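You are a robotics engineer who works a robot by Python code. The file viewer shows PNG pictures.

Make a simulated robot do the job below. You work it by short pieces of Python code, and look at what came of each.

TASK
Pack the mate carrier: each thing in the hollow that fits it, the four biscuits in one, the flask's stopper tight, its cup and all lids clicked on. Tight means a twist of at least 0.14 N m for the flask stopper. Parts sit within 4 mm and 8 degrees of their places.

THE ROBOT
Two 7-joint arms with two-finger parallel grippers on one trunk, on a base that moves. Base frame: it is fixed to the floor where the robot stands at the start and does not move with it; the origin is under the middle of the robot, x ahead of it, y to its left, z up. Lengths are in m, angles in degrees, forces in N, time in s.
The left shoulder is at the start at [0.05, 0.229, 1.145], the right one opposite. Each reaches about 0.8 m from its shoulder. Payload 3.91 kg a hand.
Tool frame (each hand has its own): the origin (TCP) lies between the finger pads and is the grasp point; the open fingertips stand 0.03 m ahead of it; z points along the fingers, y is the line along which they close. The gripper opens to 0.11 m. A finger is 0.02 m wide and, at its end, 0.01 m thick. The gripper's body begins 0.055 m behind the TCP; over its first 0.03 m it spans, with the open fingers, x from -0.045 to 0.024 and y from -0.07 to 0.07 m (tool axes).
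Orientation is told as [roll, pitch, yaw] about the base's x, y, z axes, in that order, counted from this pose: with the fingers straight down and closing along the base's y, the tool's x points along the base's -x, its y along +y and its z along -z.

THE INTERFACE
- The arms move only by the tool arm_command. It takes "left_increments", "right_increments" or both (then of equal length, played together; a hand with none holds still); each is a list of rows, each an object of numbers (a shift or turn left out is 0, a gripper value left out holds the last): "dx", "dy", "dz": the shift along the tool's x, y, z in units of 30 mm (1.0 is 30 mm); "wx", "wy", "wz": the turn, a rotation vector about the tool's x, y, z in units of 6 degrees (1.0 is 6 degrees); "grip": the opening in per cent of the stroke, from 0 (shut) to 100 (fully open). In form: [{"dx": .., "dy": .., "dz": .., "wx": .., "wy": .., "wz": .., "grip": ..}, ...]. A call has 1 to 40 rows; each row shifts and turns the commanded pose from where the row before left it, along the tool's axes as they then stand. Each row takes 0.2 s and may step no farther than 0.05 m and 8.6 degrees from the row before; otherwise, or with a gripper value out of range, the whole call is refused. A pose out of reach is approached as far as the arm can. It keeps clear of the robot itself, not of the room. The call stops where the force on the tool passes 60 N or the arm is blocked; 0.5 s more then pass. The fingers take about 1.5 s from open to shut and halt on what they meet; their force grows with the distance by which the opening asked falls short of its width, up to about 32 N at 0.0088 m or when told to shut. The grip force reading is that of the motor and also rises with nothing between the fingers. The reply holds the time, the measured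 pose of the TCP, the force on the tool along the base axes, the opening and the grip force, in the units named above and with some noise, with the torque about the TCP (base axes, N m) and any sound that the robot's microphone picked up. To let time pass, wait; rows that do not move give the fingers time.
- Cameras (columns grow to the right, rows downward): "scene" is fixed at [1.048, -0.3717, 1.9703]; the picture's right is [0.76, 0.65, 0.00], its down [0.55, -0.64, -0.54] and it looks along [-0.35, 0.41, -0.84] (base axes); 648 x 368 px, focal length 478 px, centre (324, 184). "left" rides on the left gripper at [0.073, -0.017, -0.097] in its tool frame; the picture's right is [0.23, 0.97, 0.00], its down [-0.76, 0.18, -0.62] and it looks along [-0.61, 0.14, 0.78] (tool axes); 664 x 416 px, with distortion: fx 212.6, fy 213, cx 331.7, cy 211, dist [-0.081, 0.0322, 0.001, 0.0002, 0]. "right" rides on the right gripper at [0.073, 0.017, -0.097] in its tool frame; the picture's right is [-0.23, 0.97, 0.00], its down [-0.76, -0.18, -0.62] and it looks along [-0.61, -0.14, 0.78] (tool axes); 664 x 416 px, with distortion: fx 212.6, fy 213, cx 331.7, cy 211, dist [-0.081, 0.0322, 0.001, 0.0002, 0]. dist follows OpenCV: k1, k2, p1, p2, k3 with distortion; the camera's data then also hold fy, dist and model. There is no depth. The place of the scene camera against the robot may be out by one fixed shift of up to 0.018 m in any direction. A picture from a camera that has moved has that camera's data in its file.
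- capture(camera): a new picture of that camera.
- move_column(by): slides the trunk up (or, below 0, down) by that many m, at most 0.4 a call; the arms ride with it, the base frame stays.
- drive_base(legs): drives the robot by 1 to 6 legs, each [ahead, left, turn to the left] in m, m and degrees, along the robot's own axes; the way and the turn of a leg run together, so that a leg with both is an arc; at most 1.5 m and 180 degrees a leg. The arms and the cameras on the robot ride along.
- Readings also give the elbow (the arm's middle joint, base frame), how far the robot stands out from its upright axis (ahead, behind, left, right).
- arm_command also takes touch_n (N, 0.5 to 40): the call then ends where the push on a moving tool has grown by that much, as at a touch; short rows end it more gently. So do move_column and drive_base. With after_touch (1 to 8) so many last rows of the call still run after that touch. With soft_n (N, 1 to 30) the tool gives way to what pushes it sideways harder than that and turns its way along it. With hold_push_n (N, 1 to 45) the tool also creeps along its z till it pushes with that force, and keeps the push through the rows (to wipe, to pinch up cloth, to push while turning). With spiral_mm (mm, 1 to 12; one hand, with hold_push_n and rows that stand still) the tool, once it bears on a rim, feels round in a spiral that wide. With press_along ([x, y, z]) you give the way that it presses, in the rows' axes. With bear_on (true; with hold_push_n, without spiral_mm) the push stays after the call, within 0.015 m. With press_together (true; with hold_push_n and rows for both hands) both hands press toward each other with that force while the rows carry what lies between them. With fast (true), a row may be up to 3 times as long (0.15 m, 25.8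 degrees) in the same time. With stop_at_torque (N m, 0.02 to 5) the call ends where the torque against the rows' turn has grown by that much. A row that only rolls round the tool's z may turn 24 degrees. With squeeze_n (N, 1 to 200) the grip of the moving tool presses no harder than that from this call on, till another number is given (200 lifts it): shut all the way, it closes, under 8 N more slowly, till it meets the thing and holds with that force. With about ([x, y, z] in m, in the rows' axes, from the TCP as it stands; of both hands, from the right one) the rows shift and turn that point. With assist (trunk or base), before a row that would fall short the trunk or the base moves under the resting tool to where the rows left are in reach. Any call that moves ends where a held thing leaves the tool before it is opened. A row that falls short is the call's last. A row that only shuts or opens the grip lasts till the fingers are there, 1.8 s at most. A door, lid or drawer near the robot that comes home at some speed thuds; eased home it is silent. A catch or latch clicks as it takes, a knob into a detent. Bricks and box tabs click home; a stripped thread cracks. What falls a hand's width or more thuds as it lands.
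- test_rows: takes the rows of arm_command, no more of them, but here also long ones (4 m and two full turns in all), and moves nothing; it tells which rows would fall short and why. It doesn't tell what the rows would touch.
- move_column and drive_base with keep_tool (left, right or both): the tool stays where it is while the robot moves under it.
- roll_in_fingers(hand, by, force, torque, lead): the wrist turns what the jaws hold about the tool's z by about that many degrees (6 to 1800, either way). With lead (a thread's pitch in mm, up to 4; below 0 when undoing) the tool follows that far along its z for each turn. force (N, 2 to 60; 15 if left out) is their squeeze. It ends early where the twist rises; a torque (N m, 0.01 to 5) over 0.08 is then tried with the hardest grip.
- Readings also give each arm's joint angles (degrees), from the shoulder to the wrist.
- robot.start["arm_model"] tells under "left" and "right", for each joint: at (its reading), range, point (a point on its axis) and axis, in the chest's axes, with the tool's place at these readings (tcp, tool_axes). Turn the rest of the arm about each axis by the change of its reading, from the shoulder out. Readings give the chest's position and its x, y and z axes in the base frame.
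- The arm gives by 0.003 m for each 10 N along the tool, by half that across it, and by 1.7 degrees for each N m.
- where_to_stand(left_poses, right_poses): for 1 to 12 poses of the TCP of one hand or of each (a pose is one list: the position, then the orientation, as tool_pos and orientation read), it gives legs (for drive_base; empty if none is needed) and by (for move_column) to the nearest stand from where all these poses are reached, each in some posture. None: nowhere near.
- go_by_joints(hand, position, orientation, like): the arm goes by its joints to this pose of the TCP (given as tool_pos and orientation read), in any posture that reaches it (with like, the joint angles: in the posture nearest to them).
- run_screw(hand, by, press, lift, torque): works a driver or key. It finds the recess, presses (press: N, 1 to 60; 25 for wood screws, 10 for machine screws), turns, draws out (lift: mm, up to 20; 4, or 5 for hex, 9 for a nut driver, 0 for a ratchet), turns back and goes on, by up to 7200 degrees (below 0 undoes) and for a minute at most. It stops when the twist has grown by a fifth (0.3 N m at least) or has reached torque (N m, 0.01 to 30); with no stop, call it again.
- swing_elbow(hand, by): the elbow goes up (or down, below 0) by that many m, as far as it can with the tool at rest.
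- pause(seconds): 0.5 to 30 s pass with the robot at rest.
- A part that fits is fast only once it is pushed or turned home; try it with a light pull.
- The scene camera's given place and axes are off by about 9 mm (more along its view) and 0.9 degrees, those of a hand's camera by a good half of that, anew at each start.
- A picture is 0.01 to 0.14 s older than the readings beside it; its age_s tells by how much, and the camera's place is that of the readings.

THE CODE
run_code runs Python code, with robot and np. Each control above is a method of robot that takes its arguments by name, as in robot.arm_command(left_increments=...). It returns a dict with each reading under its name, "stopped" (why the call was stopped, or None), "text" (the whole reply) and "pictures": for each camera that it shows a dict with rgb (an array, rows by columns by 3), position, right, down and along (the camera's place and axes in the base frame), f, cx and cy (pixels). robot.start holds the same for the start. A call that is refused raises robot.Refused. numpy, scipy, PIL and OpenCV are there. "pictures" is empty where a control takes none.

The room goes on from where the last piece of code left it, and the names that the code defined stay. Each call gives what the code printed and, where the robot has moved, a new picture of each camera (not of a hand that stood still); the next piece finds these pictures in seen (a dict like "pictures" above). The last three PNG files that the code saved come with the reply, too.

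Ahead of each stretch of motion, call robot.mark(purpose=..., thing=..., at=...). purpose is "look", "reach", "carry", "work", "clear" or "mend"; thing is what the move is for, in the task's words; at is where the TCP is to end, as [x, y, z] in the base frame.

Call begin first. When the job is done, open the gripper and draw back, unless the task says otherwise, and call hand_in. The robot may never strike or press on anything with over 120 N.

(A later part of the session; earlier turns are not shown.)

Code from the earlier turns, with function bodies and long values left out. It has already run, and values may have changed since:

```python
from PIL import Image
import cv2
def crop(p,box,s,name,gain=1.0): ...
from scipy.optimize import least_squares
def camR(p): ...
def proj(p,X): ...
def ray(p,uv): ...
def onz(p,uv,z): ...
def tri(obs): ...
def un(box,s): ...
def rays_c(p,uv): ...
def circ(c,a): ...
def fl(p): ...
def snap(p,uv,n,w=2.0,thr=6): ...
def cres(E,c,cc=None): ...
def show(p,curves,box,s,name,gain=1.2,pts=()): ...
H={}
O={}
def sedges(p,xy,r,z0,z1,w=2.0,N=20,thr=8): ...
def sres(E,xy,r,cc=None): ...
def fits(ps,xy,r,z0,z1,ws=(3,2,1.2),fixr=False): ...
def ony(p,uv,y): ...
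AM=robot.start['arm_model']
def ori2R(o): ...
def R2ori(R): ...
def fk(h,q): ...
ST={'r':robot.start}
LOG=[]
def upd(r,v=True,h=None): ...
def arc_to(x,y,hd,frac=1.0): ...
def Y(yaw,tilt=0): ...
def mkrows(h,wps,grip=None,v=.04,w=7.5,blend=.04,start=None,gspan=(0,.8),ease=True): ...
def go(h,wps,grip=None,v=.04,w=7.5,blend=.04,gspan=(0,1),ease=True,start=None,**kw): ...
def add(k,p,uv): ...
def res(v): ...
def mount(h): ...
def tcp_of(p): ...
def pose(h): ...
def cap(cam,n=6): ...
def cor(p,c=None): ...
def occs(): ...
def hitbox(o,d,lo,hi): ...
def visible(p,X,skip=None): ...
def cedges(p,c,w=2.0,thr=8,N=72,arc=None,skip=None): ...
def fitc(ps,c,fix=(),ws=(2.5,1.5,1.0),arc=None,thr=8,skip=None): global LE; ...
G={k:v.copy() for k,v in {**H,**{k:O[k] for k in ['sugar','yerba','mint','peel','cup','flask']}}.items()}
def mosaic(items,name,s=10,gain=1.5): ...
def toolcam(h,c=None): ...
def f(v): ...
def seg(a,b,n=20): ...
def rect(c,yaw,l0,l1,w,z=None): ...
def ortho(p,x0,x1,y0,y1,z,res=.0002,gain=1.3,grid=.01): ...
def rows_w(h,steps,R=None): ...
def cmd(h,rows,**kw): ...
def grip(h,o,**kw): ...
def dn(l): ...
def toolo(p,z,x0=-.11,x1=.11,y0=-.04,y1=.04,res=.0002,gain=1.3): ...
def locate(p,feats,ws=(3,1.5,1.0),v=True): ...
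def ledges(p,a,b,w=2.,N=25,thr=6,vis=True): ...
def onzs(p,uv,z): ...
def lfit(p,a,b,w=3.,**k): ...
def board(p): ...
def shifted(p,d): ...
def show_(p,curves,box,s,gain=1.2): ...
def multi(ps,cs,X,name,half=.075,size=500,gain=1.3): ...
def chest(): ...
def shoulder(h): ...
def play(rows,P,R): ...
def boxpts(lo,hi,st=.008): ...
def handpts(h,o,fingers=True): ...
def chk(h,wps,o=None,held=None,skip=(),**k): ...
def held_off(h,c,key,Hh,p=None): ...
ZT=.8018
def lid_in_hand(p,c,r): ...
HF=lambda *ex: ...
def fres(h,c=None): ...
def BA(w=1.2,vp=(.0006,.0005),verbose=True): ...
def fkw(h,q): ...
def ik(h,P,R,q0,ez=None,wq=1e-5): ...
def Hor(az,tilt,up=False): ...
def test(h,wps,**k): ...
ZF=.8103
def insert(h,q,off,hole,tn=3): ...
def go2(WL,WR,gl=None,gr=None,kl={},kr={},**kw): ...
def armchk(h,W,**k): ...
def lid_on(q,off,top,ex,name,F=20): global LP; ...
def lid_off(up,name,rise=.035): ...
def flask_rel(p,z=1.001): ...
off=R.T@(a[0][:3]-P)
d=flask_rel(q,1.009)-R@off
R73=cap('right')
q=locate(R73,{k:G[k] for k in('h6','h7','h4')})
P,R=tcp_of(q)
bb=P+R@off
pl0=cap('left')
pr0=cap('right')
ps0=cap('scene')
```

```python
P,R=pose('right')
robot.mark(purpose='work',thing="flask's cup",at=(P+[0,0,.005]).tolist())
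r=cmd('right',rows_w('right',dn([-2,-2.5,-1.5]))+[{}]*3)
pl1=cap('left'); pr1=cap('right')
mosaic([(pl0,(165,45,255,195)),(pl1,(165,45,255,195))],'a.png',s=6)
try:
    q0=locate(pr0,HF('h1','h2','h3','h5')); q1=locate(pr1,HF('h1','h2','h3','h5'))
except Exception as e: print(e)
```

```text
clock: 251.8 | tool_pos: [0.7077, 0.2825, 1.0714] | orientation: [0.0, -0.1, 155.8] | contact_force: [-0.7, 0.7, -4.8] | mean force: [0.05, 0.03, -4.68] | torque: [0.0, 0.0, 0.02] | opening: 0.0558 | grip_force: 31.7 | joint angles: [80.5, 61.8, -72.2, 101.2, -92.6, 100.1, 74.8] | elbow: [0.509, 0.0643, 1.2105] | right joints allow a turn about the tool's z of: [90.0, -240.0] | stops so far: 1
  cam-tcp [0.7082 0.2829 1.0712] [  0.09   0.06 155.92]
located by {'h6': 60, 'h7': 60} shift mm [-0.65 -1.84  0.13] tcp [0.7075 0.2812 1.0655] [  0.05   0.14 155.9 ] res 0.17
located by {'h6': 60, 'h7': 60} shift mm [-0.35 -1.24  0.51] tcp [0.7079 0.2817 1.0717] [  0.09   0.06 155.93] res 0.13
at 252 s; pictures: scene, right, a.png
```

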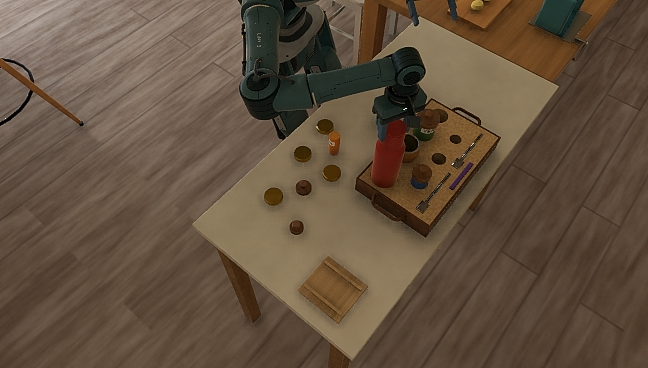

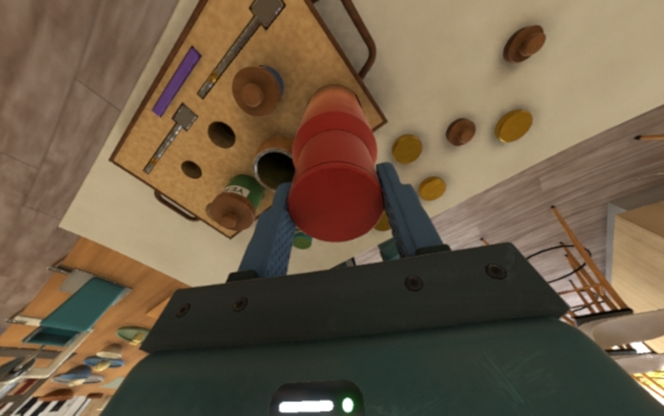

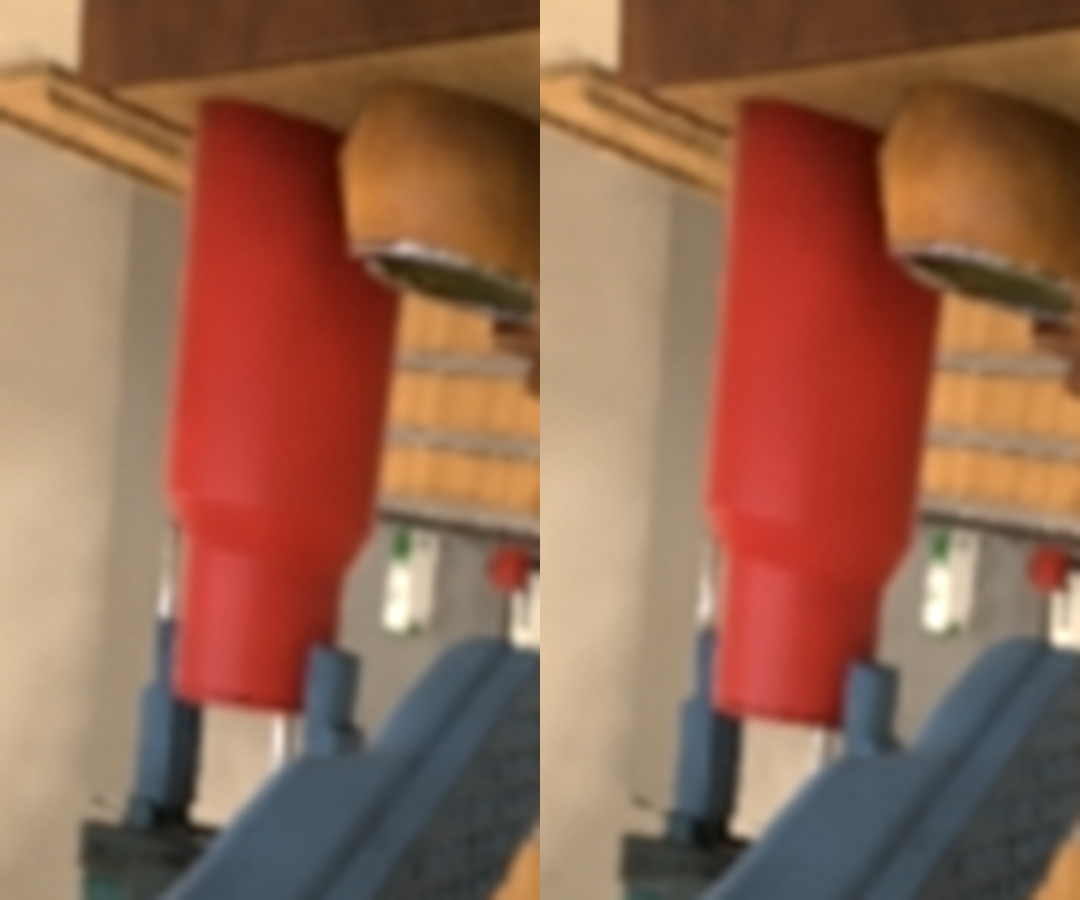

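```python
r=cmd('right',rows_w('right',dn([3.5,2.2,1.2])))
P,R=pose('right'); robot.mark(purpose='clear',thing="flask's cup",at=(P+[0,0,.045]).tolist())
r=cmd('right',[{'grip':66.}]+rows_w('right',dn([-9,-16,-13,-7])))
O['flask']=np.r_[H['h1'][:2],1.064,.028]
for l in LOG:
    if 'right_tool_pos' in l and l['right_tool_pos'][0]>.69 and abs(l['chest position'][1]-.505)<.01:
        print(l['clock'],l['right_tool_pos'],l['right_orientation'][2],l['right_elbow'],l['chest position'][2],l['right_joint angles'])
```

```text
clock: 252.5 | tool_pos: [0.7091, 0.2823, 1.0668] | orientation: [0.0, -0.1, 155.8] | contact_force: [-0.3, -0.7, -1.2] | torque: [-0.04, 0.02, -0.01] | opening: 0.0558 | grip_force: 31.4 | joint angles: [79.9, 61.9, -72.4, 101.2, -93.0, 99.4, 74.7] | elbow: [0.5041, 0.0629, 1.2066] | right joints allow a turn about the tool's z of: [90.0, -240.0] | stops so far: 1
  cam-tcp [0.7096 0.2822 1.0665] [  0.03   0.01 155.85]
clock: 254.3 | tool_pos: [0.7091, 0.2838, 1.111] | orientation: [0.0, -0.1, 155.8] | contact_force: [0.3, 0.8, 0.4] | torque: [0.04, -0.02, 0.02] | opening: 0.0729 | grip_force: 0.2 | joint angles: [84.4, 60.8, -69.9, 100.0, -90.1, 105.4, 75.0] | elbow: [0.5092, 0.0739, 1.2201] | right joints allow a turn about the tool's z of: [90.0, -240.0] | stops so far: 1
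  cam-tcp [0.7089 0.2833 1.1096] [ -0.03   0.09 155.85]
97.5 [0.7926, 0.3318, 0.9587] 149.9 [0.5537, 0.1447, 1.1497] 1.2321 [68.9, 42.8, -70.4, 75.1, -106.4, 90.6, 71.7]
102.6 [0.7896, 0.3321, 0.9017] 149.9 [0.5514, 0.1534, 1.1304] 1.2321 [63.8, 41.0, -72.0, 71.5, -108.8, 84.0, 70.5]
103.2 [0.7897, 0.3319, 0.9018] 149.9 [0.5514, 0.1534, 1.1304] 1.2321 [63.8, 41.0, -72.0, 71.5, -108.8, 84.0, 70.5]
104.3 [0.789, 0.3321, 0.9518] 149.9 [0.5518, 0.1496, 1.1488] 1.2321 [67.9, 42.9, -70.4, 75.4, -106.8, 89.8, 72.0]
114.2 [0.7917, 0.3312, 0.955] 150.0 [0.5575, 0.1485, 1.1448] 1.2312 [67.1, 42.4, -68.2, 74.7, -107.7, 91.1, 71.2]
118.0 [0.792, 0.3311, 0.9355] 150.0 [0.5488, 0.1521, 1.136] 1.2312 [65.6, 41.8, -68.7, 73.4, -108.5, 89.1, 70.6]
119.3 [0.7909, 0.3318, 0.9357] 150.0 [0.5507, 0.1514, 1.1365] 1.2309 [65.4, 41.5, -68.7, 72.8, -108.7, 88.7, 70.3]
120.4 [0.7913, 0.3318, 0.9358] 150.0 [0.5507, 0.1514, 1.1365] 1.2319 [65.5, 41.5, -68.7, 72.9, -108.6, 88.8, 70.3]
121.7 [0.7914, 0.3321, 0.9399] 150.0 [0.552, 0.1493, 1.1382] 1.2328 [65.9, 41.9, -68.6, 73.6, -108.4, 89.5, 70.7]
123.1 [0.7913, 0.332, 0.9352] 150.0 [0.5525, 0.1509, 1.1404] 1.2329 [65.5, 41.7, -68.7, 73.3, -108.6, 88.9, 70.6]
123.9 [0.7913, 0.3323, 0.9351] 150.0 [0.5525, 0.1509, 1.1404] 1.2322 [65.5, 41.7, -68.7, 73.3, -108.6, 88.9, 70.6]
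125.6 [0.7991, 0.2598, 0.9681] 160.0 [0.5379, 0.1124, 1.1581] 1.2322 [67.8, 49.7, -67.0, 73.0, -105.2, 91.0, 52.6]
128.3 [0.7988, 0.2597, 0.9679] 160.0 [0.5379, 0.1124, 1.1581] 1.2323 [67.8, 49.7, -67.1, 73.1, -105.2, 91.0, 52.6]
134.1 [0.799, 0.2602, 0.9679] 160.0 [0.535, 0.1123, 1.158] 1.2323 [67.8, 49.7, -67.0, 73.1, -105.3, 91.1, 52.7]
136.5 [0.7994, 0.2612, 0.9686] 160.0 [0.535, 0.1169, 1.1589] 1.2306 [67.8, 49.7, -67.0, 73.2, -105.3, 91.1, 52.7]
137.8 [0.7994, 0.2612, 0.9686] 160.0 [0.5375, 0.1145, 1.1578] 1.2323 [67.7, 49.7, -67.0, 73.1, -105.3, 91.0, 52.7]
139.4 [0.7994, 0.2611, 0.9686] 160.0 [0.5375, 0.1145, 1.1578] 1.2323 [67.7, 49.7, -67.0, 73.1, -105.3, 91.0, 52.7]
142.8 [0.7996, 0.2611, 0.9685] 160.0 [0.5375, 0.1145, 1.1578] 1.2321 [67.8, 49.7, -67.0, 73.1, -105.3, 91.0, 52.7]
148.5 [0.7995, 0.2612, 0.9684] 160.0 [0.5375, 0.1145, 1.1578] 1.2312 [67.8, 49.7, -67.0, 73.1, -105.3, 91.1, 52.7]
149.0 [0.7994, 0.2612, 0.9687] 160.0 [0.5375, 0.1145, 1.1578] 1.2313 [67.8, 49.7, -67.0, 73.1, -105.3, 91.1, 52.7]
150.4 [0.7994, 0.2611, 0.9686] 160.0 [0.5375, 0.1145, 1.1578] 1.2313 [67.8, 49.7, -67.0, 73.1, -105.3, 91.1, 52.7]
154.0 [0.8179, 0.1277, 0.8722] 179.7 [0.5283, 0.109, 1.1344] 1.2309 [61.1, 49.7, -67.9, 46.6, -103.0, 77.2, 7.2]
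154.0 [0.8179, 0.1277, 0.8722] 179.7 [0.5283, 0.109, 1.1344] 1.2309 [61.1, 49.7, -67.9, 46.6, -103.0, 77.2, 7.2]
155.4 [0.8178, 0.13, 0.8436] -179.8 [0.5328, 0.1274, 1.1205] 1.2309 [59.3, 46.6, -68.1, 41.0, -102.8, 73.9, 4.3]
156.2 [0.8179, 0.1301, 0.8438] -179.8 [0.5328, 0.1274, 1.1205] 1.2309 [59.4, 46.6, -68.1, 41.1, -102.9, 73.9, 4.3]
159.6 [0.7025, 0.4776, 0.9766] -179.9 [0.5772, 0.2098, 1.1328] 1.2309 [68.3, 30.3, -71.2, 90.9, -109.0, 97.5, 68.3]
163.2 [0.7031, 0.4795, 0.9608] -179.8 [0.5701, 0.2098, 1.1259] 1.2309 [66.9, 30.0, -72.0, 89.8, -110.3, 95.7, 67.6]
164.6 [0.7036, 0.4799, 0.9577] -180.0 [0.5771, 0.2108, 1.1261] 1.2301 [66.7, 29.9, -72.1, 89.4, -110.6, 95.2, 67.4]
165.9 [0.7041, 0.4797, 0.9652] -180.0 [0.5746, 0.2086, 1.1302] 1.2312 [67.3, 30.1, -71.8, 90.0, -110.0, 96.1, 67.7]
166.6 [0.7052, 0.4789, 0.9589] -179.9 [0.5731, 0.2135, 1.1279] 1.2312 [66.9, 30.0, -72.1, 89.6, -110.3, 95.5, 67.5]
168.4 [0.705, 0.4788, 0.9945] -180.0 [0.5793, 0.2125, 1.1413] 1.2312 [69.9, 30.2, -70.3, 91.0, -107.7, 99.3, 68.4]
172.9 [0.7274, 0.0794, 0.8679] -45.4 [0.4512, 0.0318, 1.1633] 1.2312 [53.7, 70.6, -73.3, 72.7, -95.7, 69.7, -121.2]
172.9 [0.7274, 0.0794, 0.8679] -45.4 [0.4512, 0.0318, 1.1633] 1.2312 [53.7, 70.6, -73.3, 72.7, -95.7, 69.7, -121.2]
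174.2 [0.7284, 0.0814, 0.835] -44.8 [0.4591, 0.0427, 1.1507] 1.2312 [51.0, 67.7, -74.1, 68.9, -96.3, 65.6, -122.4]
175.6 [0.7289, 0.0811, 0.8352] -44.8 [0.4583, 0.0446, 1.1497] 1.2312 [51.1, 67.5, -74.1, 68.5, -96.3, 65.7, -122.6]
229.2 [0.7086, 0.2805, 1.1224] 155.7 [0.5094, 0.0688, 1.2342] 1.231 [88.1, 61.0, -72.6, 99.6, -88.5, 105.8, 75.1]
234.6 [0.7086, 0.2826, 1.0649] 155.7 [0.5058, 0.0663, 1.2122] 1.231 [81.5, 62.1, -74.8, 101.4, -92.5, 98.4, 75.1]
236.6 [0.7082, 0.283, 1.0997] 155.7 [0.5089, 0.0718, 1.2216] 1.231 [85.0, 61.3, -72.7, 100.3, -90.2, 103.3, 75.2]
245.3 [0.7093, 0.281, 1.1197] 155.8 [0.5111, 0.0736, 1.2239] 1.2313 [84.7, 60.6, -68.9, 99.4, -89.9, 106.7, 74.7]
246.6 [0.7066, 0.2844, 1.0953] 155.8 [0.5059, 0.0683, 1.2178] 1.2313 [83.2, 61.4, -71.5, 100.8, -90.9, 103.0, 75.2]
250.6 [0.7085, 0.2826, 1.0671] 155.8 [0.505, 0.0655, 1.2094] 1.2312 [80.0, 62.0, -72.6, 101.5, -93.1, 99.4, 74.9]
251.8 [0.7077, 0.2825, 1.0714] 155.8 [0.509, 0.0643, 1.2105] 1.2313 [80.5, 61.8, -72.2, 101.2, -92.6, 100.1, 74.8]
252.5 [0.7091, 0.2823, 1.0668] 155.8 [0.5041, 0.0629, 1.2066] 1.2313 [79.9, 61.9, -72.4, 101.2, -93.0, 99.4, 74.7]
254.3 [0.7091, 0.2838, 1.111] 155.8 [0.5092, 0.0739, 1.2201] 1.2313 [84.4, 60.8, -69.9, 100.0, -90.1, 105.4, 75.0]
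at 254 s; pictures: scene, right
```

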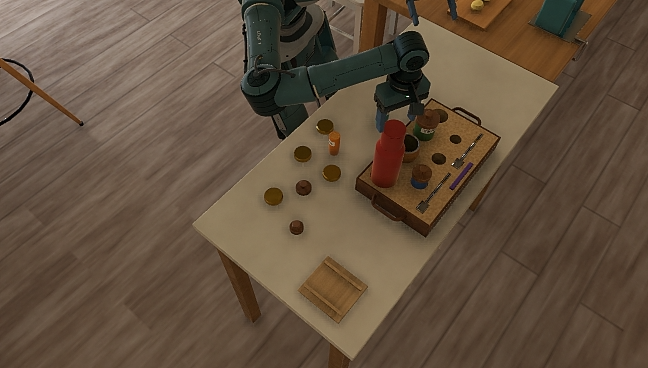

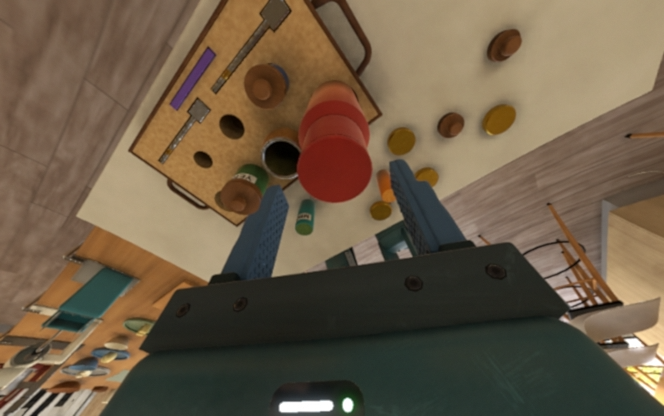

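```python
def ik3(h,P,R,q0,j3=-72):
    lim=np.array(AM[h]['range']); q0=np.clip(np.array(q0,float),lim[:,0]+.1,lim[:,1]-.1)
    def f(q):
        p,r,J=fkw(h,q); return np.r_[p-P,.2*cv2.Rodrigues(R.T@r)[0].ravel(),1e-6*(q-q0),1e-3*(q[2]-j3)]
    s=least_squares(f,q0,bounds=(lim[:,0],lim[:,1]),x_scale=30,max_nfev=80); return s.x,np.linalg.norm(s.fun[:6])
def clr(q):
    J=fkw('right',q)[2]; c=O['flask']; out=[]
    for X,r in ((seg(J[1],J[3]),.06),(J[3:4],.08),(seg(J[3],J[5]),.045),(J[5:6],.06)):
        a=np.maximum(np.hypot(X[:,0]-c[0],X[:,1]-c[1])-.028,0); out.append((np.hypot(a,np.maximum(X[:,2]-c[2],0))-r).min())
    return np.array(out),J[3],J[5]
q0=np.array(ST['r']['right_joint angles'])
for P,yw in (([.7896,.3321,.9017],150),([.7031,.4795,.9608],180),([.7882,.4306,.89],180),([.7882,.4306,.95],180),([.7857,.5206,.884],180),([.7006,.5634,.887],270),([.5632,.4708,.882],180)):
    q,e=ik3('right',np.array(P),Y(yw),q0); print(P,q.round(0),round(e,4),*clr(q))
ps=cap('scene'); crop(ps,(220,0,520,200),4,'a.png',1.4)
```

```text
[0.7896, 0.3321, 0.9017] [  64.   41.  -72.   72. -108.   84.   71.] 0.0 [ 0.1268  0.1068 -0.0091  0.0132] [0.5516 0.1521 1.1286] [0.7896 0.3321 1.0917]
[0.7031, 0.4795, 0.9608] [  67.   30.  -72.   90. -110.   96.   68.] 0.0 [0.0799 0.0599 0.0508 0.131 ] [0.5745 0.2086 1.1281] [0.7031 0.4795 1.1508]
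[0.7882, 0.4306, 0.89] [  64.   27.  -72.   65. -113.   85.   47.] 0.0 [ 0.0692  0.0492 -0.0037  0.0821] [0.5725 0.2237 1.1129] [0.7882 0.4306 1.08  ]
[0.7882, 0.4306, 0.95] [  70.   30.  -72.   70. -109.   91.   50.] 0.0 [0.0801 0.0601 0.0335 0.1003] [0.5803 0.2134 1.1409] [0.7882 0.4306 1.14  ]
[0.7857, 0.5206, 0.884] [  66.   12.  -72.   52. -116.   85.   50.] 0.0 [0.0533 0.0333 0.0448 0.1636] [0.579  0.3052 1.1101] [0.7857 0.5206 1.074 ]
[0.7006, 0.5634, 0.887] [  60.   14.  -72.   73. -121.   91.  -23.] 0.0 [0.0557 0.0357 0.0611 0.1944] [0.5671 0.2941 1.0844] [0.7007 0.5634 1.077 ]
[0.5632, 0.4708, 0.882] [  46.   35.  -72.  115. -125.   96.   85.] 0.0 [0.1295 0.1095 0.0985 0.1508] [0.5193 0.174  1.0531] [0.5632 0.4708 1.072 ]
at 254 s; pictures: a.png
```

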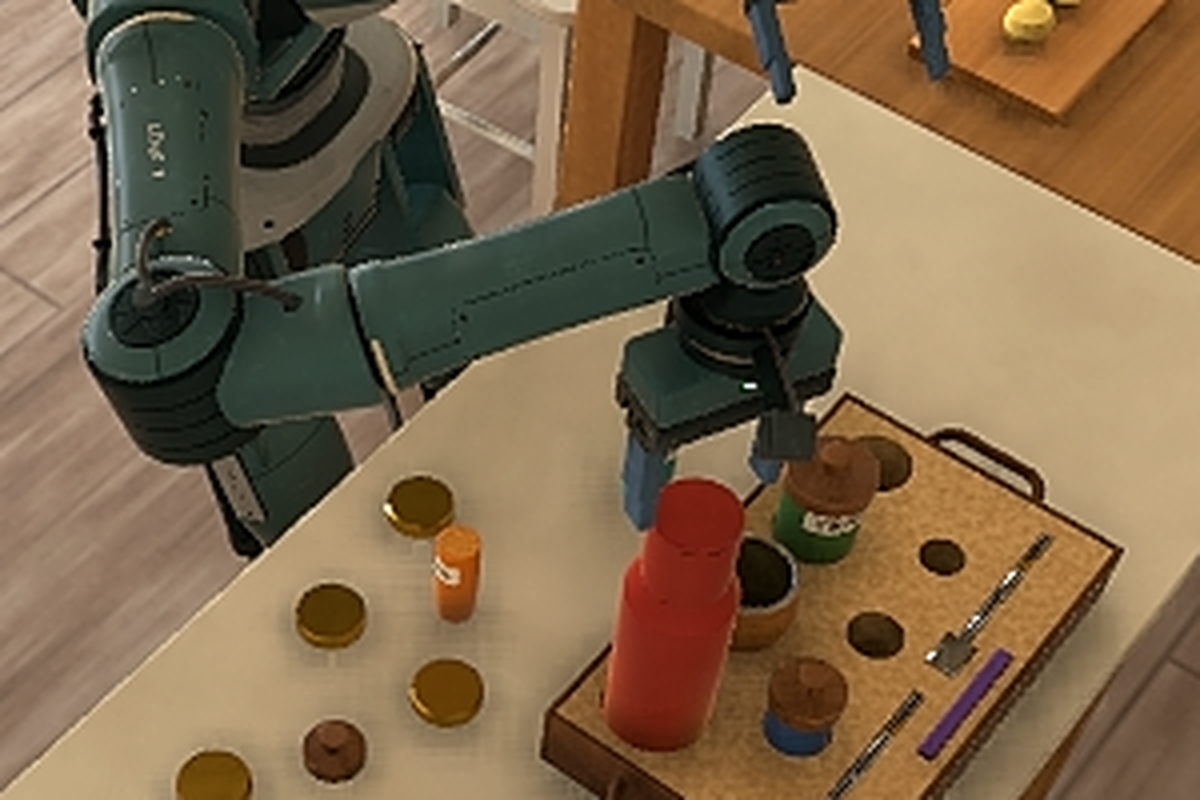

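```python
for j3 in (-72,-85,-95,-105,-115):
    for P,yw in (([.7882,.4306,.90],180),([.7882,.4306,.96],180),([.5632,.4708,.892],180),([.7089,.2833,1.11],156),([.7006,.5634,.887],270)):
        q,e=ik3('right',np.array(P),Y(yw),q0,j3); print(j3,P,q.round(0),round(e,4),*clr(q)[:2])
print(AM['right']['range'])
m=G['mint']
W=[([.64,.37,1.10],Y(165)),([m[0],m[1],.99],Y(180)),([m[0],m[1],.925],Y(180))]
print(chk('right',W,o=.06),test('right',W),armchk('right',W))
```

```text
-72 [0.7882, 0.4306, 0.9] [  65.   28.  -72.   66. -112.   86.   48.] 0.0 [0.0707 0.0507 0.0016 0.0836] [0.5739 0.2215 1.1174]
-72 [0.7882, 0.4306, 0.96] [  71.   30.  -72.   71. -108.   92.   50.] 0.0 [0.0824 0.0624 0.0405 0.1053] [0.5815 0.2123 1.1458]
-72 [0.5632, 0.4708, 0.892] [  48.   35.  -72.  116. -124.   97.   86.] 0.0 [0.1262 0.1062 0.0963 0.1514] [0.5232 0.1737 1.0583]
-72 [0.7089, 0.2833, 1.11] [ 86.  61. -72. 100. -89. 104.  75.] 0.0 [0.2472 0.2272 0.1763 0.176 ] [0.5111 0.0695 1.2252]
-72 [0.7006, 0.5634, 0.887] [  60.   14.  -72.   73. -121.   91.  -23.] 0.0 [0.0557 0.0357 0.0611 0.1944] [0.5671 0.2941 1.0844]
-85 [0.7882, 0.4306, 0.9] [  72.   29.  -85.   66. -103.   80.   50.] 0.0 [0.0791 0.0591 0.0125 0.0836] [0.583  0.2181 1.1458]
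-85 [0.7882, 0.4306, 0.96] [ 78.  31. -85.  71. -99.  86.  52.] 0.0 [0.0996 0.0796 0.0552 0.1053] [0.5877 0.2081 1.1764]
-85 [0.5632, 0.4708, 0.892] [  59.   37.  -85.  116. -118.   88.   91.] 0.0 [0.1105 0.0905 0.0849 0.1514] [0.5482 0.171  1.1002]
-85 [0.7089, 0.2833, 1.11] [ 96.  62. -85. 100. -85.  99.  75.] 0.0 [0.2636 0.2448 0.1827 0.176 ] [0.5071 0.0662 1.2494]
-85 [0.7006, 0.5634, 0.887] [  68.   15.  -85.   73. -110.   83.  -20.] 0.0 [0.0522 0.0322 0.0579 0.1944] [0.5833 0.2899 1.1198]
-95 [0.7882, 0.4306, 0.9] [ 77.  29. -95.  66. -96.  75.  51.] 0.0 [0.0889 0.0689 0.022  0.0836] [0.5889 0.2193 1.1678]
-95 [0.7882, 0.4306, 0.96] [ 84.  31. -95.  71. -92.  81.  52.] 0.0 [0.1148 0.0948 0.0657 0.1053] [0.5913 0.2089 1.2001]
-95 [0.5632, 0.4708, 0.892] [  68.   37.  -95.  116. -114.   82.   94.] 0.0 [0.1066 0.0866 0.082  0.1514] [0.564  0.1745 1.133 ]
-95 [0.7089, 0.2833, 1.11] [104.  62. -95. 100. -83.  96.  75.] 0.0 [0.275  0.2576 0.1866 0.176 ] [0.5041 0.0656 1.2676]
-95 [0.7006, 0.5634, 0.887] [  74.   15.  -95.   73. -102.   77.  -18.] 0.0 [0.0618 0.0418 0.0661 0.1944] [0.5926 0.2919 1.1479]
-105 [0.7882, 0.4306, 0.9] [  83.   28. -105.   66.  -89.   70.   51.] 0.0 [0.1008 0.0808 0.0312 0.0836] [0.5939 0.224  1.1898]
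-105 [0.7882, 0.4306, 0.96] [  89.   30. -105.   71.  -85.   75.   52.] 0.0 [0.1313 0.1113 0.0756 0.1053] [0.594  0.2132 1.2237]
-105 [0.5632, 0.4708, 0.892] [  77.   36. -105.  116. -110.   75.   97.] 0.0 [0.1106 0.0906 0.0846 0.1514] [0.5773 0.1827 1.1669]
-105 [0.7089, 0.2833, 1.11] [ 111.   62. -105.  100.  -80.   92.   74.] 0.0 [0.2856 0.2702 0.1895 0.176 ] [0.501  0.0665 1.2862]
-105 [0.7006, 0.5634, 0.887] [  81.   14. -105.   73.  -94.   71.  -17.] 0.0 [0.0796 0.0596 0.0807 0.1944] [0.599  0.2985 1.1765]
-115 [0.7882, 0.4306, 0.9] [  88.   26. -115.   66.  -81.   65.   50.] 0.0 [0.1145 0.0945 0.0409 0.0836] [0.5978 0.2322 1.2116]
-115 [0.7882, 0.4306, 0.96] [  95.   29. -115.   71.  -78.   70.   51.] 0.0 [0.1487 0.1287 0.0847 0.1053] [0.5956 0.2211 1.2472]
-115 [0.5632, 0.4708, 0.892] [  86.   33. -115.  116. -106.   67.   99.] 0.0 [0.1229 0.1029 0.093  0.1514] [0.5879 0.1964 1.2025]
-115 [0.7089, 0.2833, 1.11] [ 119.   60. -115.  100.  -76.   88.   73.] 0.0 [0.2958 0.2832 0.191  0.176 ] [0.4978 0.0692 1.3058]
-115 [0.7006, 0.5634, 0.887] [  87.   12. -115.   73.  -86.   64.  -17.] 0.0 [0.103  0.083  0.0992 0.1944] [0.6023 0.3097 1.2049]
[[-66.0, 170.0], [-23.0, 147.0], [-147.0, 147.0], [2.0, 144.0], [-164.0, 164.0], [-115.0, 115.0], [-172.0, 172.0]]
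reach 0.328..0.419 {'mint': 16, 'flask': 15}
11 every row is in reach
arm-flask clearance 0.091 [  73.   38.  -94.  119. -109.   84.   95.] [0.5702 0.1728 1.1545]
True True True
at 254 s; pictures: scene
```

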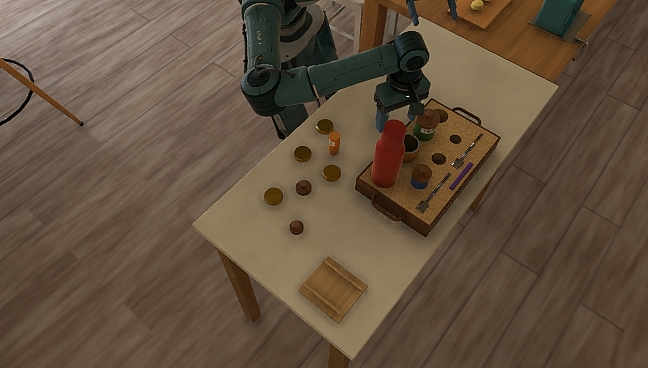

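```python
robot.mark(purpose='reach',thing='mint tin',at=[float(m[0]),float(m[1]),.889])
r=go('right',W,grip=.06,gspan=(.4,1))
p=cap('right'); c=fitc([p],m,skip='mint',ws=(5,2.5,1.2),fix=(2,)); print(c)
cb=fitc([p],[c[0][0],c[0][1],ZT,.019],fix=(2,),skip='mint',arc=(0,75),ws=(3,2,1)); print(cb)
multi([p],[c[0],cb[0]],m[:3]-[0,0,.03],'a.png',size=900,half=.05,gain=1.5)
```

```text
clock: 257.0 | tool_pos: [0.5614, 0.4706, 0.9278] | orientation: [0.0, -0.1, -179.9] | contact_force: [0.2, 0.0, -0.2] | torque: [0.04, 0.0, -0.01] | opening: 0.0599 | grip_force: 0.1 | joint angles: [66.1, 37.9, -86.4, 119.0, -111.7, 89.4, 92.6] | elbow: [0.5572, 0.1695, 1.1308] | right joints allow a turn about the tool's z of: [90.0, -270.0] | stops so far: 1
  rows 11 err mm [-0.4 -0.7  1.3] deg [-0.17  0.14  0.2 ]
(array([0.5641, 0.4713, 0.8854, 0.018 ]), 0.15, 61)
(array([0.5654, 0.4688, 0.8018, 0.0167]), 0.09, 38)
at 257 s; pictures: scene, right, a.png
```

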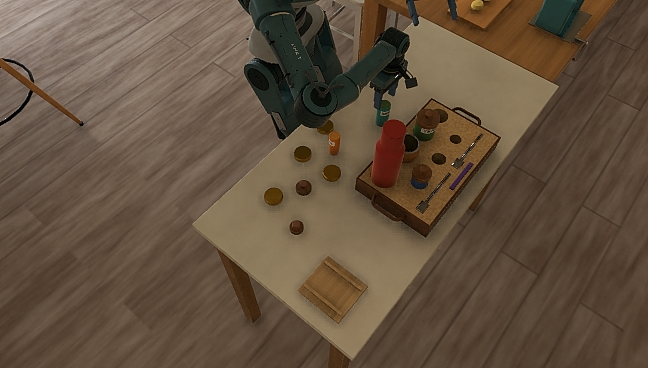

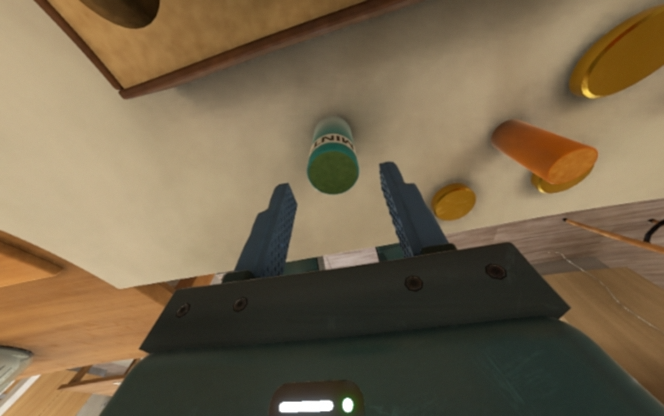

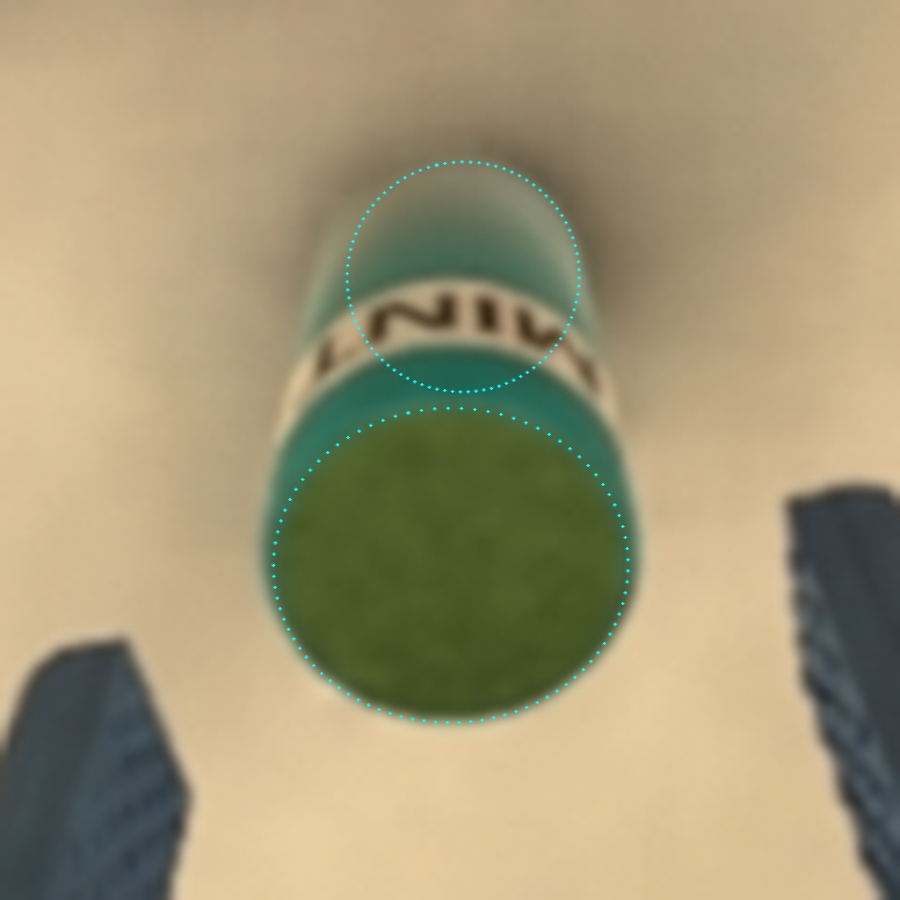

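```python
cm=c[0]; P,R=tcp_of(p); d=np.r_[cm[:2],.889]-P
r=cmd('right',rows_w('right',[d*[.6,.6,.25],d*[.4,.4,.35],d*[0,0,.27],d*[0,0,.13]]))
p2=cap('right'); c2=fitc([p2],cm,skip='mint',fix=(3,)); P2,R2=tcp_of(p2); print(c2,R2.T@(c2[0][:3]-P2))
print(fitc([p,p2],cm,skip='mint'))
if np.abs(c2[0][:2]-P2[:2]).max()<.0025:
    r=grip('right',0,squeeze_n=20)
    off,p3=held_off('right',cm,'mint',.0836)
```

```text
clock: 258.2 | tool_pos: [0.5641, 0.4713, 0.8906] | orientation: [0.0, -0.2, -179.9] | contact_force: [0.0, -0.5, 0.1] | torque: [0.01, 0.0, 0.04] | opening: 0.0599 | grip_force: 0.0 | joint angles: [62.5, 37.0, -88.8, 115.3, -116.3, 85.7, 91.0] | elbow: [0.5536, 0.173, 1.11] | right joints allow a turn about the tool's z of: [100.0, -270.0] | stops so far: 1
  cam-tcp [0.5636 0.4714 0.8889] [   0.1    -0.   -179.76]
(array([0.5628, 0.4714, 0.8849, 0.018 ]), 0.19, 57) [-0.0008 -0.      0.0039]
(array([0.5665, 0.4707, 0.8899, 0.0172]), 0.2, 114)
clock: 259.6 | tool_pos: [0.564, 0.4715, 0.8905] | orientation: [0.0, -0.2, -179.9] | contact_force: [-0.1, 0.1, 0.2] | mean force: [0.03, 0.08, -0.22] | torque: [-0.01, 0.01, -0.03] | opening: 0.0379 | grip_force: 18.6 | joint angles: [62.5, 37.0, -88.8, 115.3, -116.3, 85.7, 91.1] | elbow: [0.5536, 0.173, 1.11] | right joints allow a turn about the tool's z of: [100.0, -270.0] | stops so far: 1
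  cam-tcp [0.5635 0.4715 0.8888] [   0.07    0.01 -179.74]
held (array([0.5628, 0.4715, 0.8849, 0.018 ]), 0.12, 52) [-0.0007  0.      0.0039] [-0.0007  0.      0.0875]
at 260 s; pictures: scene, right
```

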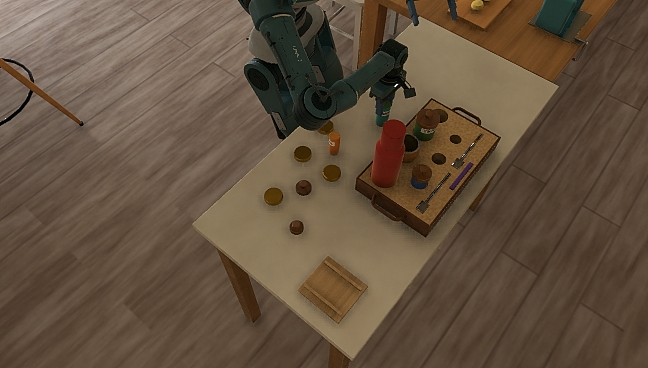

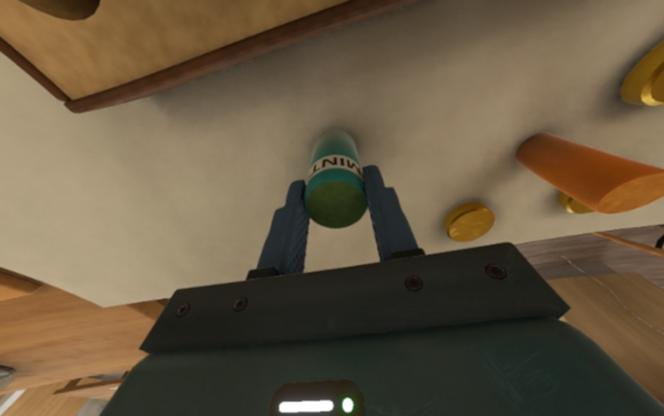

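```python
O.pop('mint',None); P,R=pose('right'); h6=H['h6']
W=[([P[0]+.005,P[1],.97],None),([.63,.455,1.045],None),([.77,.431,1.045],None),([h6[0]+.0007,h6[1],1.0],None),([h6[0]+.0007,h6[1],.957],Y(180))]
ok=[chk('right',W,held=(.019,.0875)),test('right',W),armchk('right',W)]; print(ok)
if all(ok):
    robot.mark(purpose='carry',thing='mint tin',at=[float(h6[0]),float(h6[1]),.898])
    r=go('right',W,v=.032)
    print(clr(np.array(r['right_joint angles'])))
    p=cap('right'); q=locate(p,HF('h1','h2','h3','h5')); P,R=tcp_of(q)
    off2,_=held_off('right',np.r_[P+R@[-.0007,0,.0039],.018],'mint',.0836,p=q)
    b=P+R@off2; print(b-h6[:3])
    multi([q],[h6,np.r_[b,.019]],h6[:3]+[0,0,.02],'a.png',size=800,half=.05)
    crop(cap('left'),(0,0,400,260),3,'b.png',1.4)
```

```text
reach 0.341..0.522 {'gourd': 35, 'yerba': 13, 'carrier': 8}
13 every row is in reach
arm-flask clearance 0.061 [ 82.  31. -92.  70. -95.  82.  52.] [0.5903 0.2093 1.1915]
[np.True_, True, np.True_]
clock: 263.1 | tool_pos: [0.7884, 0.4313, 0.958] | orientation: [0.0, -0.3, 179.8] | contact_force: [0.0, 0.0, -0.6] | torque: [-0.02, -0.01, 0.01] | opening: 0.0378 | grip_force: 18.6 | joint angles: [75.1, 30.4, -79.8, 69.7, -102.8, 88.1, 50.8] | elbow: [0.5833, 0.2133, 1.163] | right joints allow a turn about the tool's z of: [120.0, -220.0] | stops so far: 1
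  rows 15 err mm [-0.7 -0.   0.1] deg [-0.18  0.16 -0.19]
(array([0.091 , 0.071 , 0.0485, 0.1053]), array([0.5858, 0.211 , 1.1638]), array([0.7911, 0.4302, 1.1483]))
located by {'h4': 33, 'h6': 41, 'h7': 60} shift mm [-0.2  -0.56 -0.  ] tcp [0.7881 0.4301 0.9572] [  0.18  -0.16 179.82] res 0.31
held (array([0.7876, 0.4299, 0.9535, 0.018 ]), 0.13, 48) [-0.0004  0.0001  0.0036] [-0.0002  0.0001  0.0872]
[-0.0006 -0.001   0.0106]
at 263 s; pictures: scene, right, a.png, b.png
```

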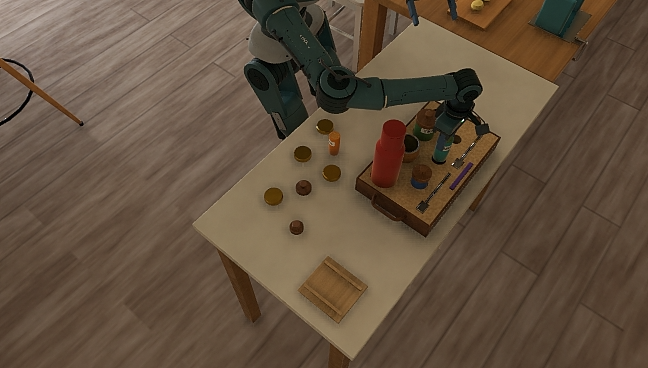

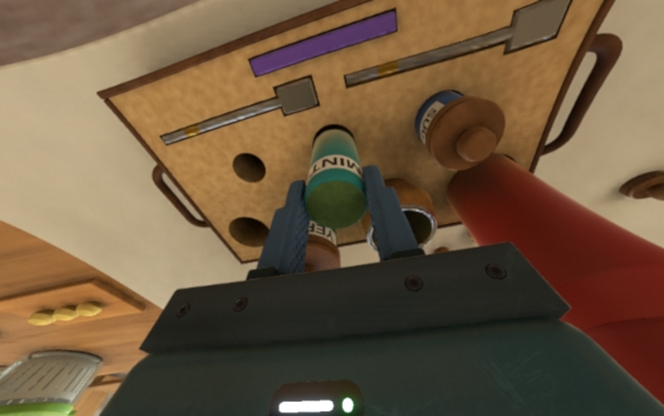

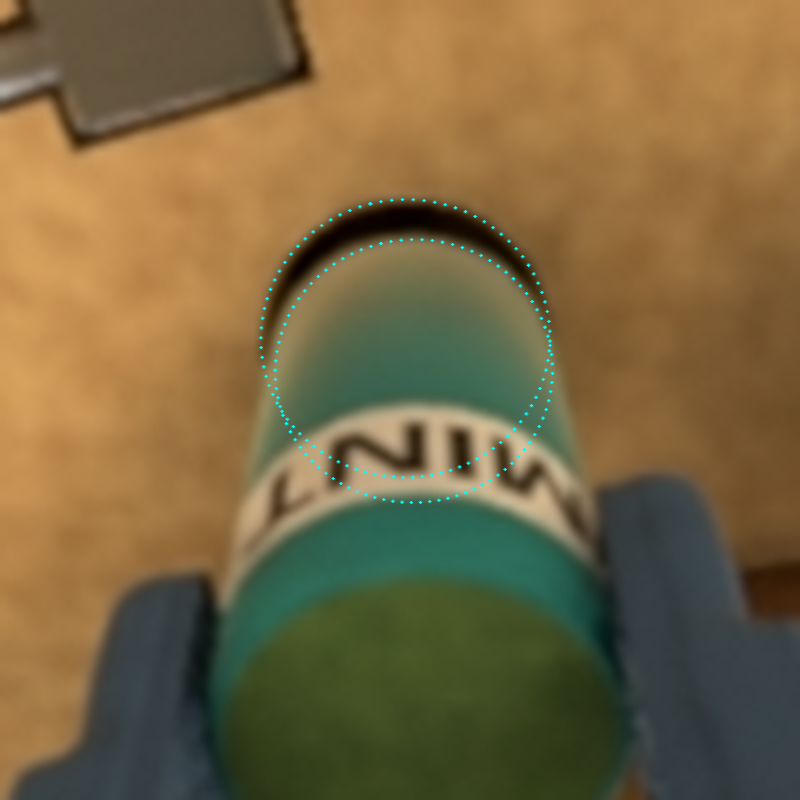

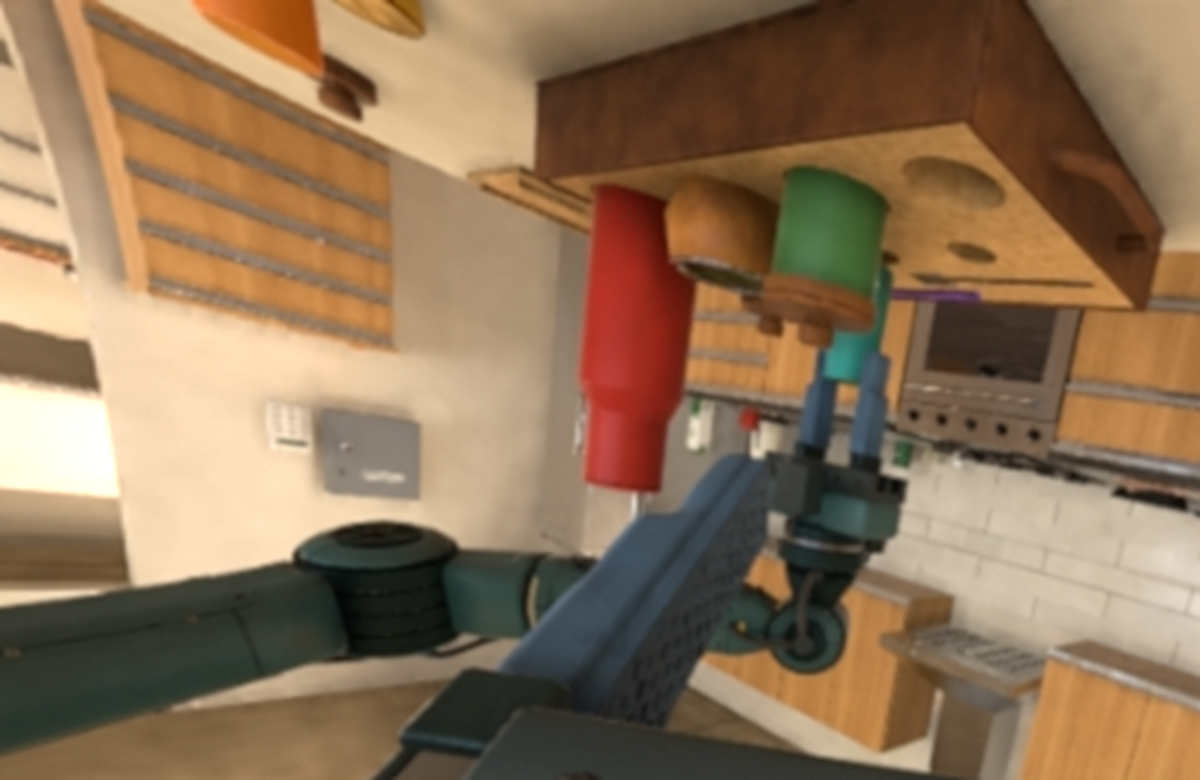

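```python
r=upd(robot.swing_elbow(hand='right',by=.06),h='right')
qj=np.array(r['right_joint angles']); print(clr(qj)); print(clr(ik3('right',np.r_[h6[:2],.897],Y(180),qj,qj[2]+4)[0]))
p=cap('right'); q=locate(p,HF('h1','h2','h3','h5','h6')); q=locate(p,HF('h1','h2','h3','h5')); P,R=tcp_of(q)
off=np.array([-.0003,0,.0873]); b=P+R@off; print(b-h6[:3])
multi([q],[h6,np.r_[b,.019]],h6[:3]+[0,0,.02],'a.png',size=800,half=.05)
```

```text
clock: 264.4 | tool_pos: [0.7881, 0.4314, 0.958] | orientation: [0.0, -0.2, 179.8] | contact_force: [-0.5, 0.5, -0.6] | torque: [0.01, -0.01, -0.02] | opening: 0.0378 | grip_force: 18.3 | joint angles: [89.7, 29.8, -105.8, 69.9, -84.6, 75.2, 51.8] | elbow: [0.5909, 0.2147, 1.2235] | stops so far: 1
(array([0.1309, 0.1109, 0.0752, 0.1055]), array([0.5946, 0.2156, 1.2244]), array([0.7904, 0.4308, 1.1483]))
(array([0.0953, 0.0753, 0.0262, 0.0831]), array([0.5923, 0.2229, 1.1811]), array([0.7882, 0.4306, 1.087 ]))
located by {'h4': 33, 'h7': 60} shift mm [ 0.12 -1.02  0.25] tcp [0.788  0.4297 0.9575] [  0.15  -0.14 179.77] res 0.19
located by {'h4': 33, 'h6': 39, 'h7': 60} shift mm [ 0.   -0.76 -0.13] tcp [0.7879 0.43   0.9571] [  0.14  -0.14 179.78] res 0.35
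[-0.0008 -0.0009  0.0104]
at 264 s; pictures: scene, a.png
```

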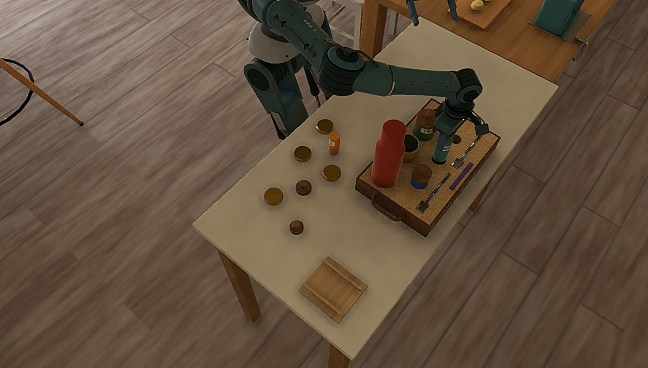

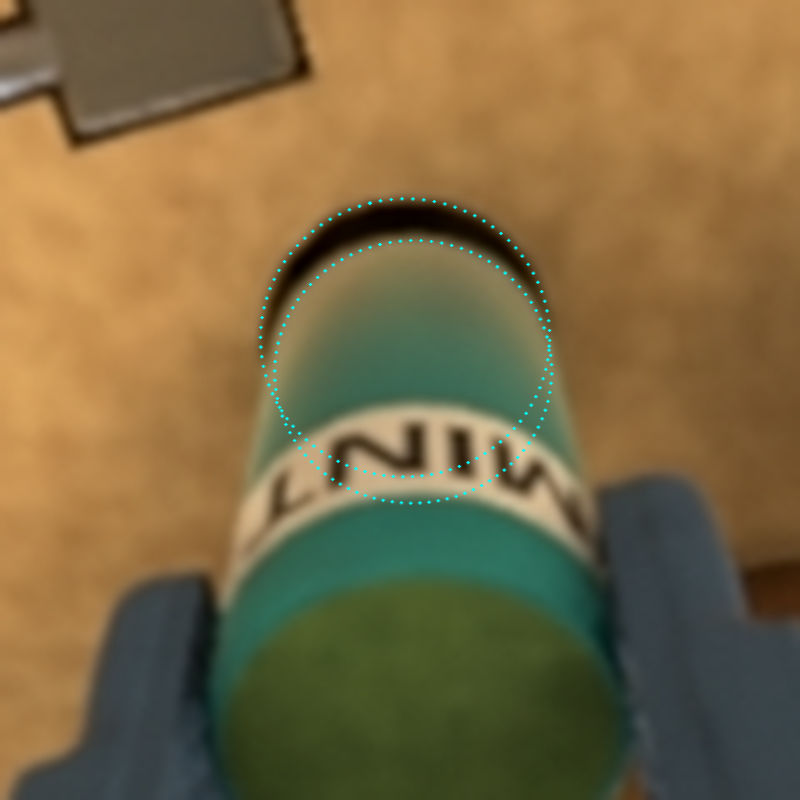

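```python
r=insert('right',q,off,'h6')
print(clr(np.array(r['right_joint angles'])))
p=cap('right'); q=locate(p,HF('h1','h2','h3','h5','h6')); P,R=tcp_of(q); print(P+R@off-np.r_[h6[:2],ZF])
```

```text
corr [0.8415 0.8749] gap 10.397262066652146
clock: 269.8 | tool_pos: [0.7892, 0.4325, 0.897] | orientation: [0.0, -0.3, 179.8] | contact_force: [-0.4, 0.1, -0.1] | torque: [0.02, 0.04, -0.01] | opening: 0.0378 | grip_force: 19.5 | joint angles: [83.3, 27.2, -106.7, 64.5, -86.8, 69.8, 50.1] | elbow: [0.5932, 0.2291, 1.1938] | right joints allow a turn about the tool's z of: [120.0, -220.0] | a touch in row 23; it went on from row 27 | stops so far: 1
  cam-tcp [0.7901 0.4307 0.8972] [  0.06  -0.11 179.81]
(array([0.1009, 0.0809, 0.0327, 0.0856]), array([0.5952, 0.2287, 1.1925]), array([0.7922, 0.431 , 1.089 ]))
located by {'h4': 16, 'h7': 60} shift mm [-1.09 -0.12 -0.04] tcp [0.789  0.4306 0.8972] [  0.06  -0.11 179.8 ] res 0.09
[ 0.0004 -0.0001 -0.0004]
at 270 s; pictures: scene, right
```

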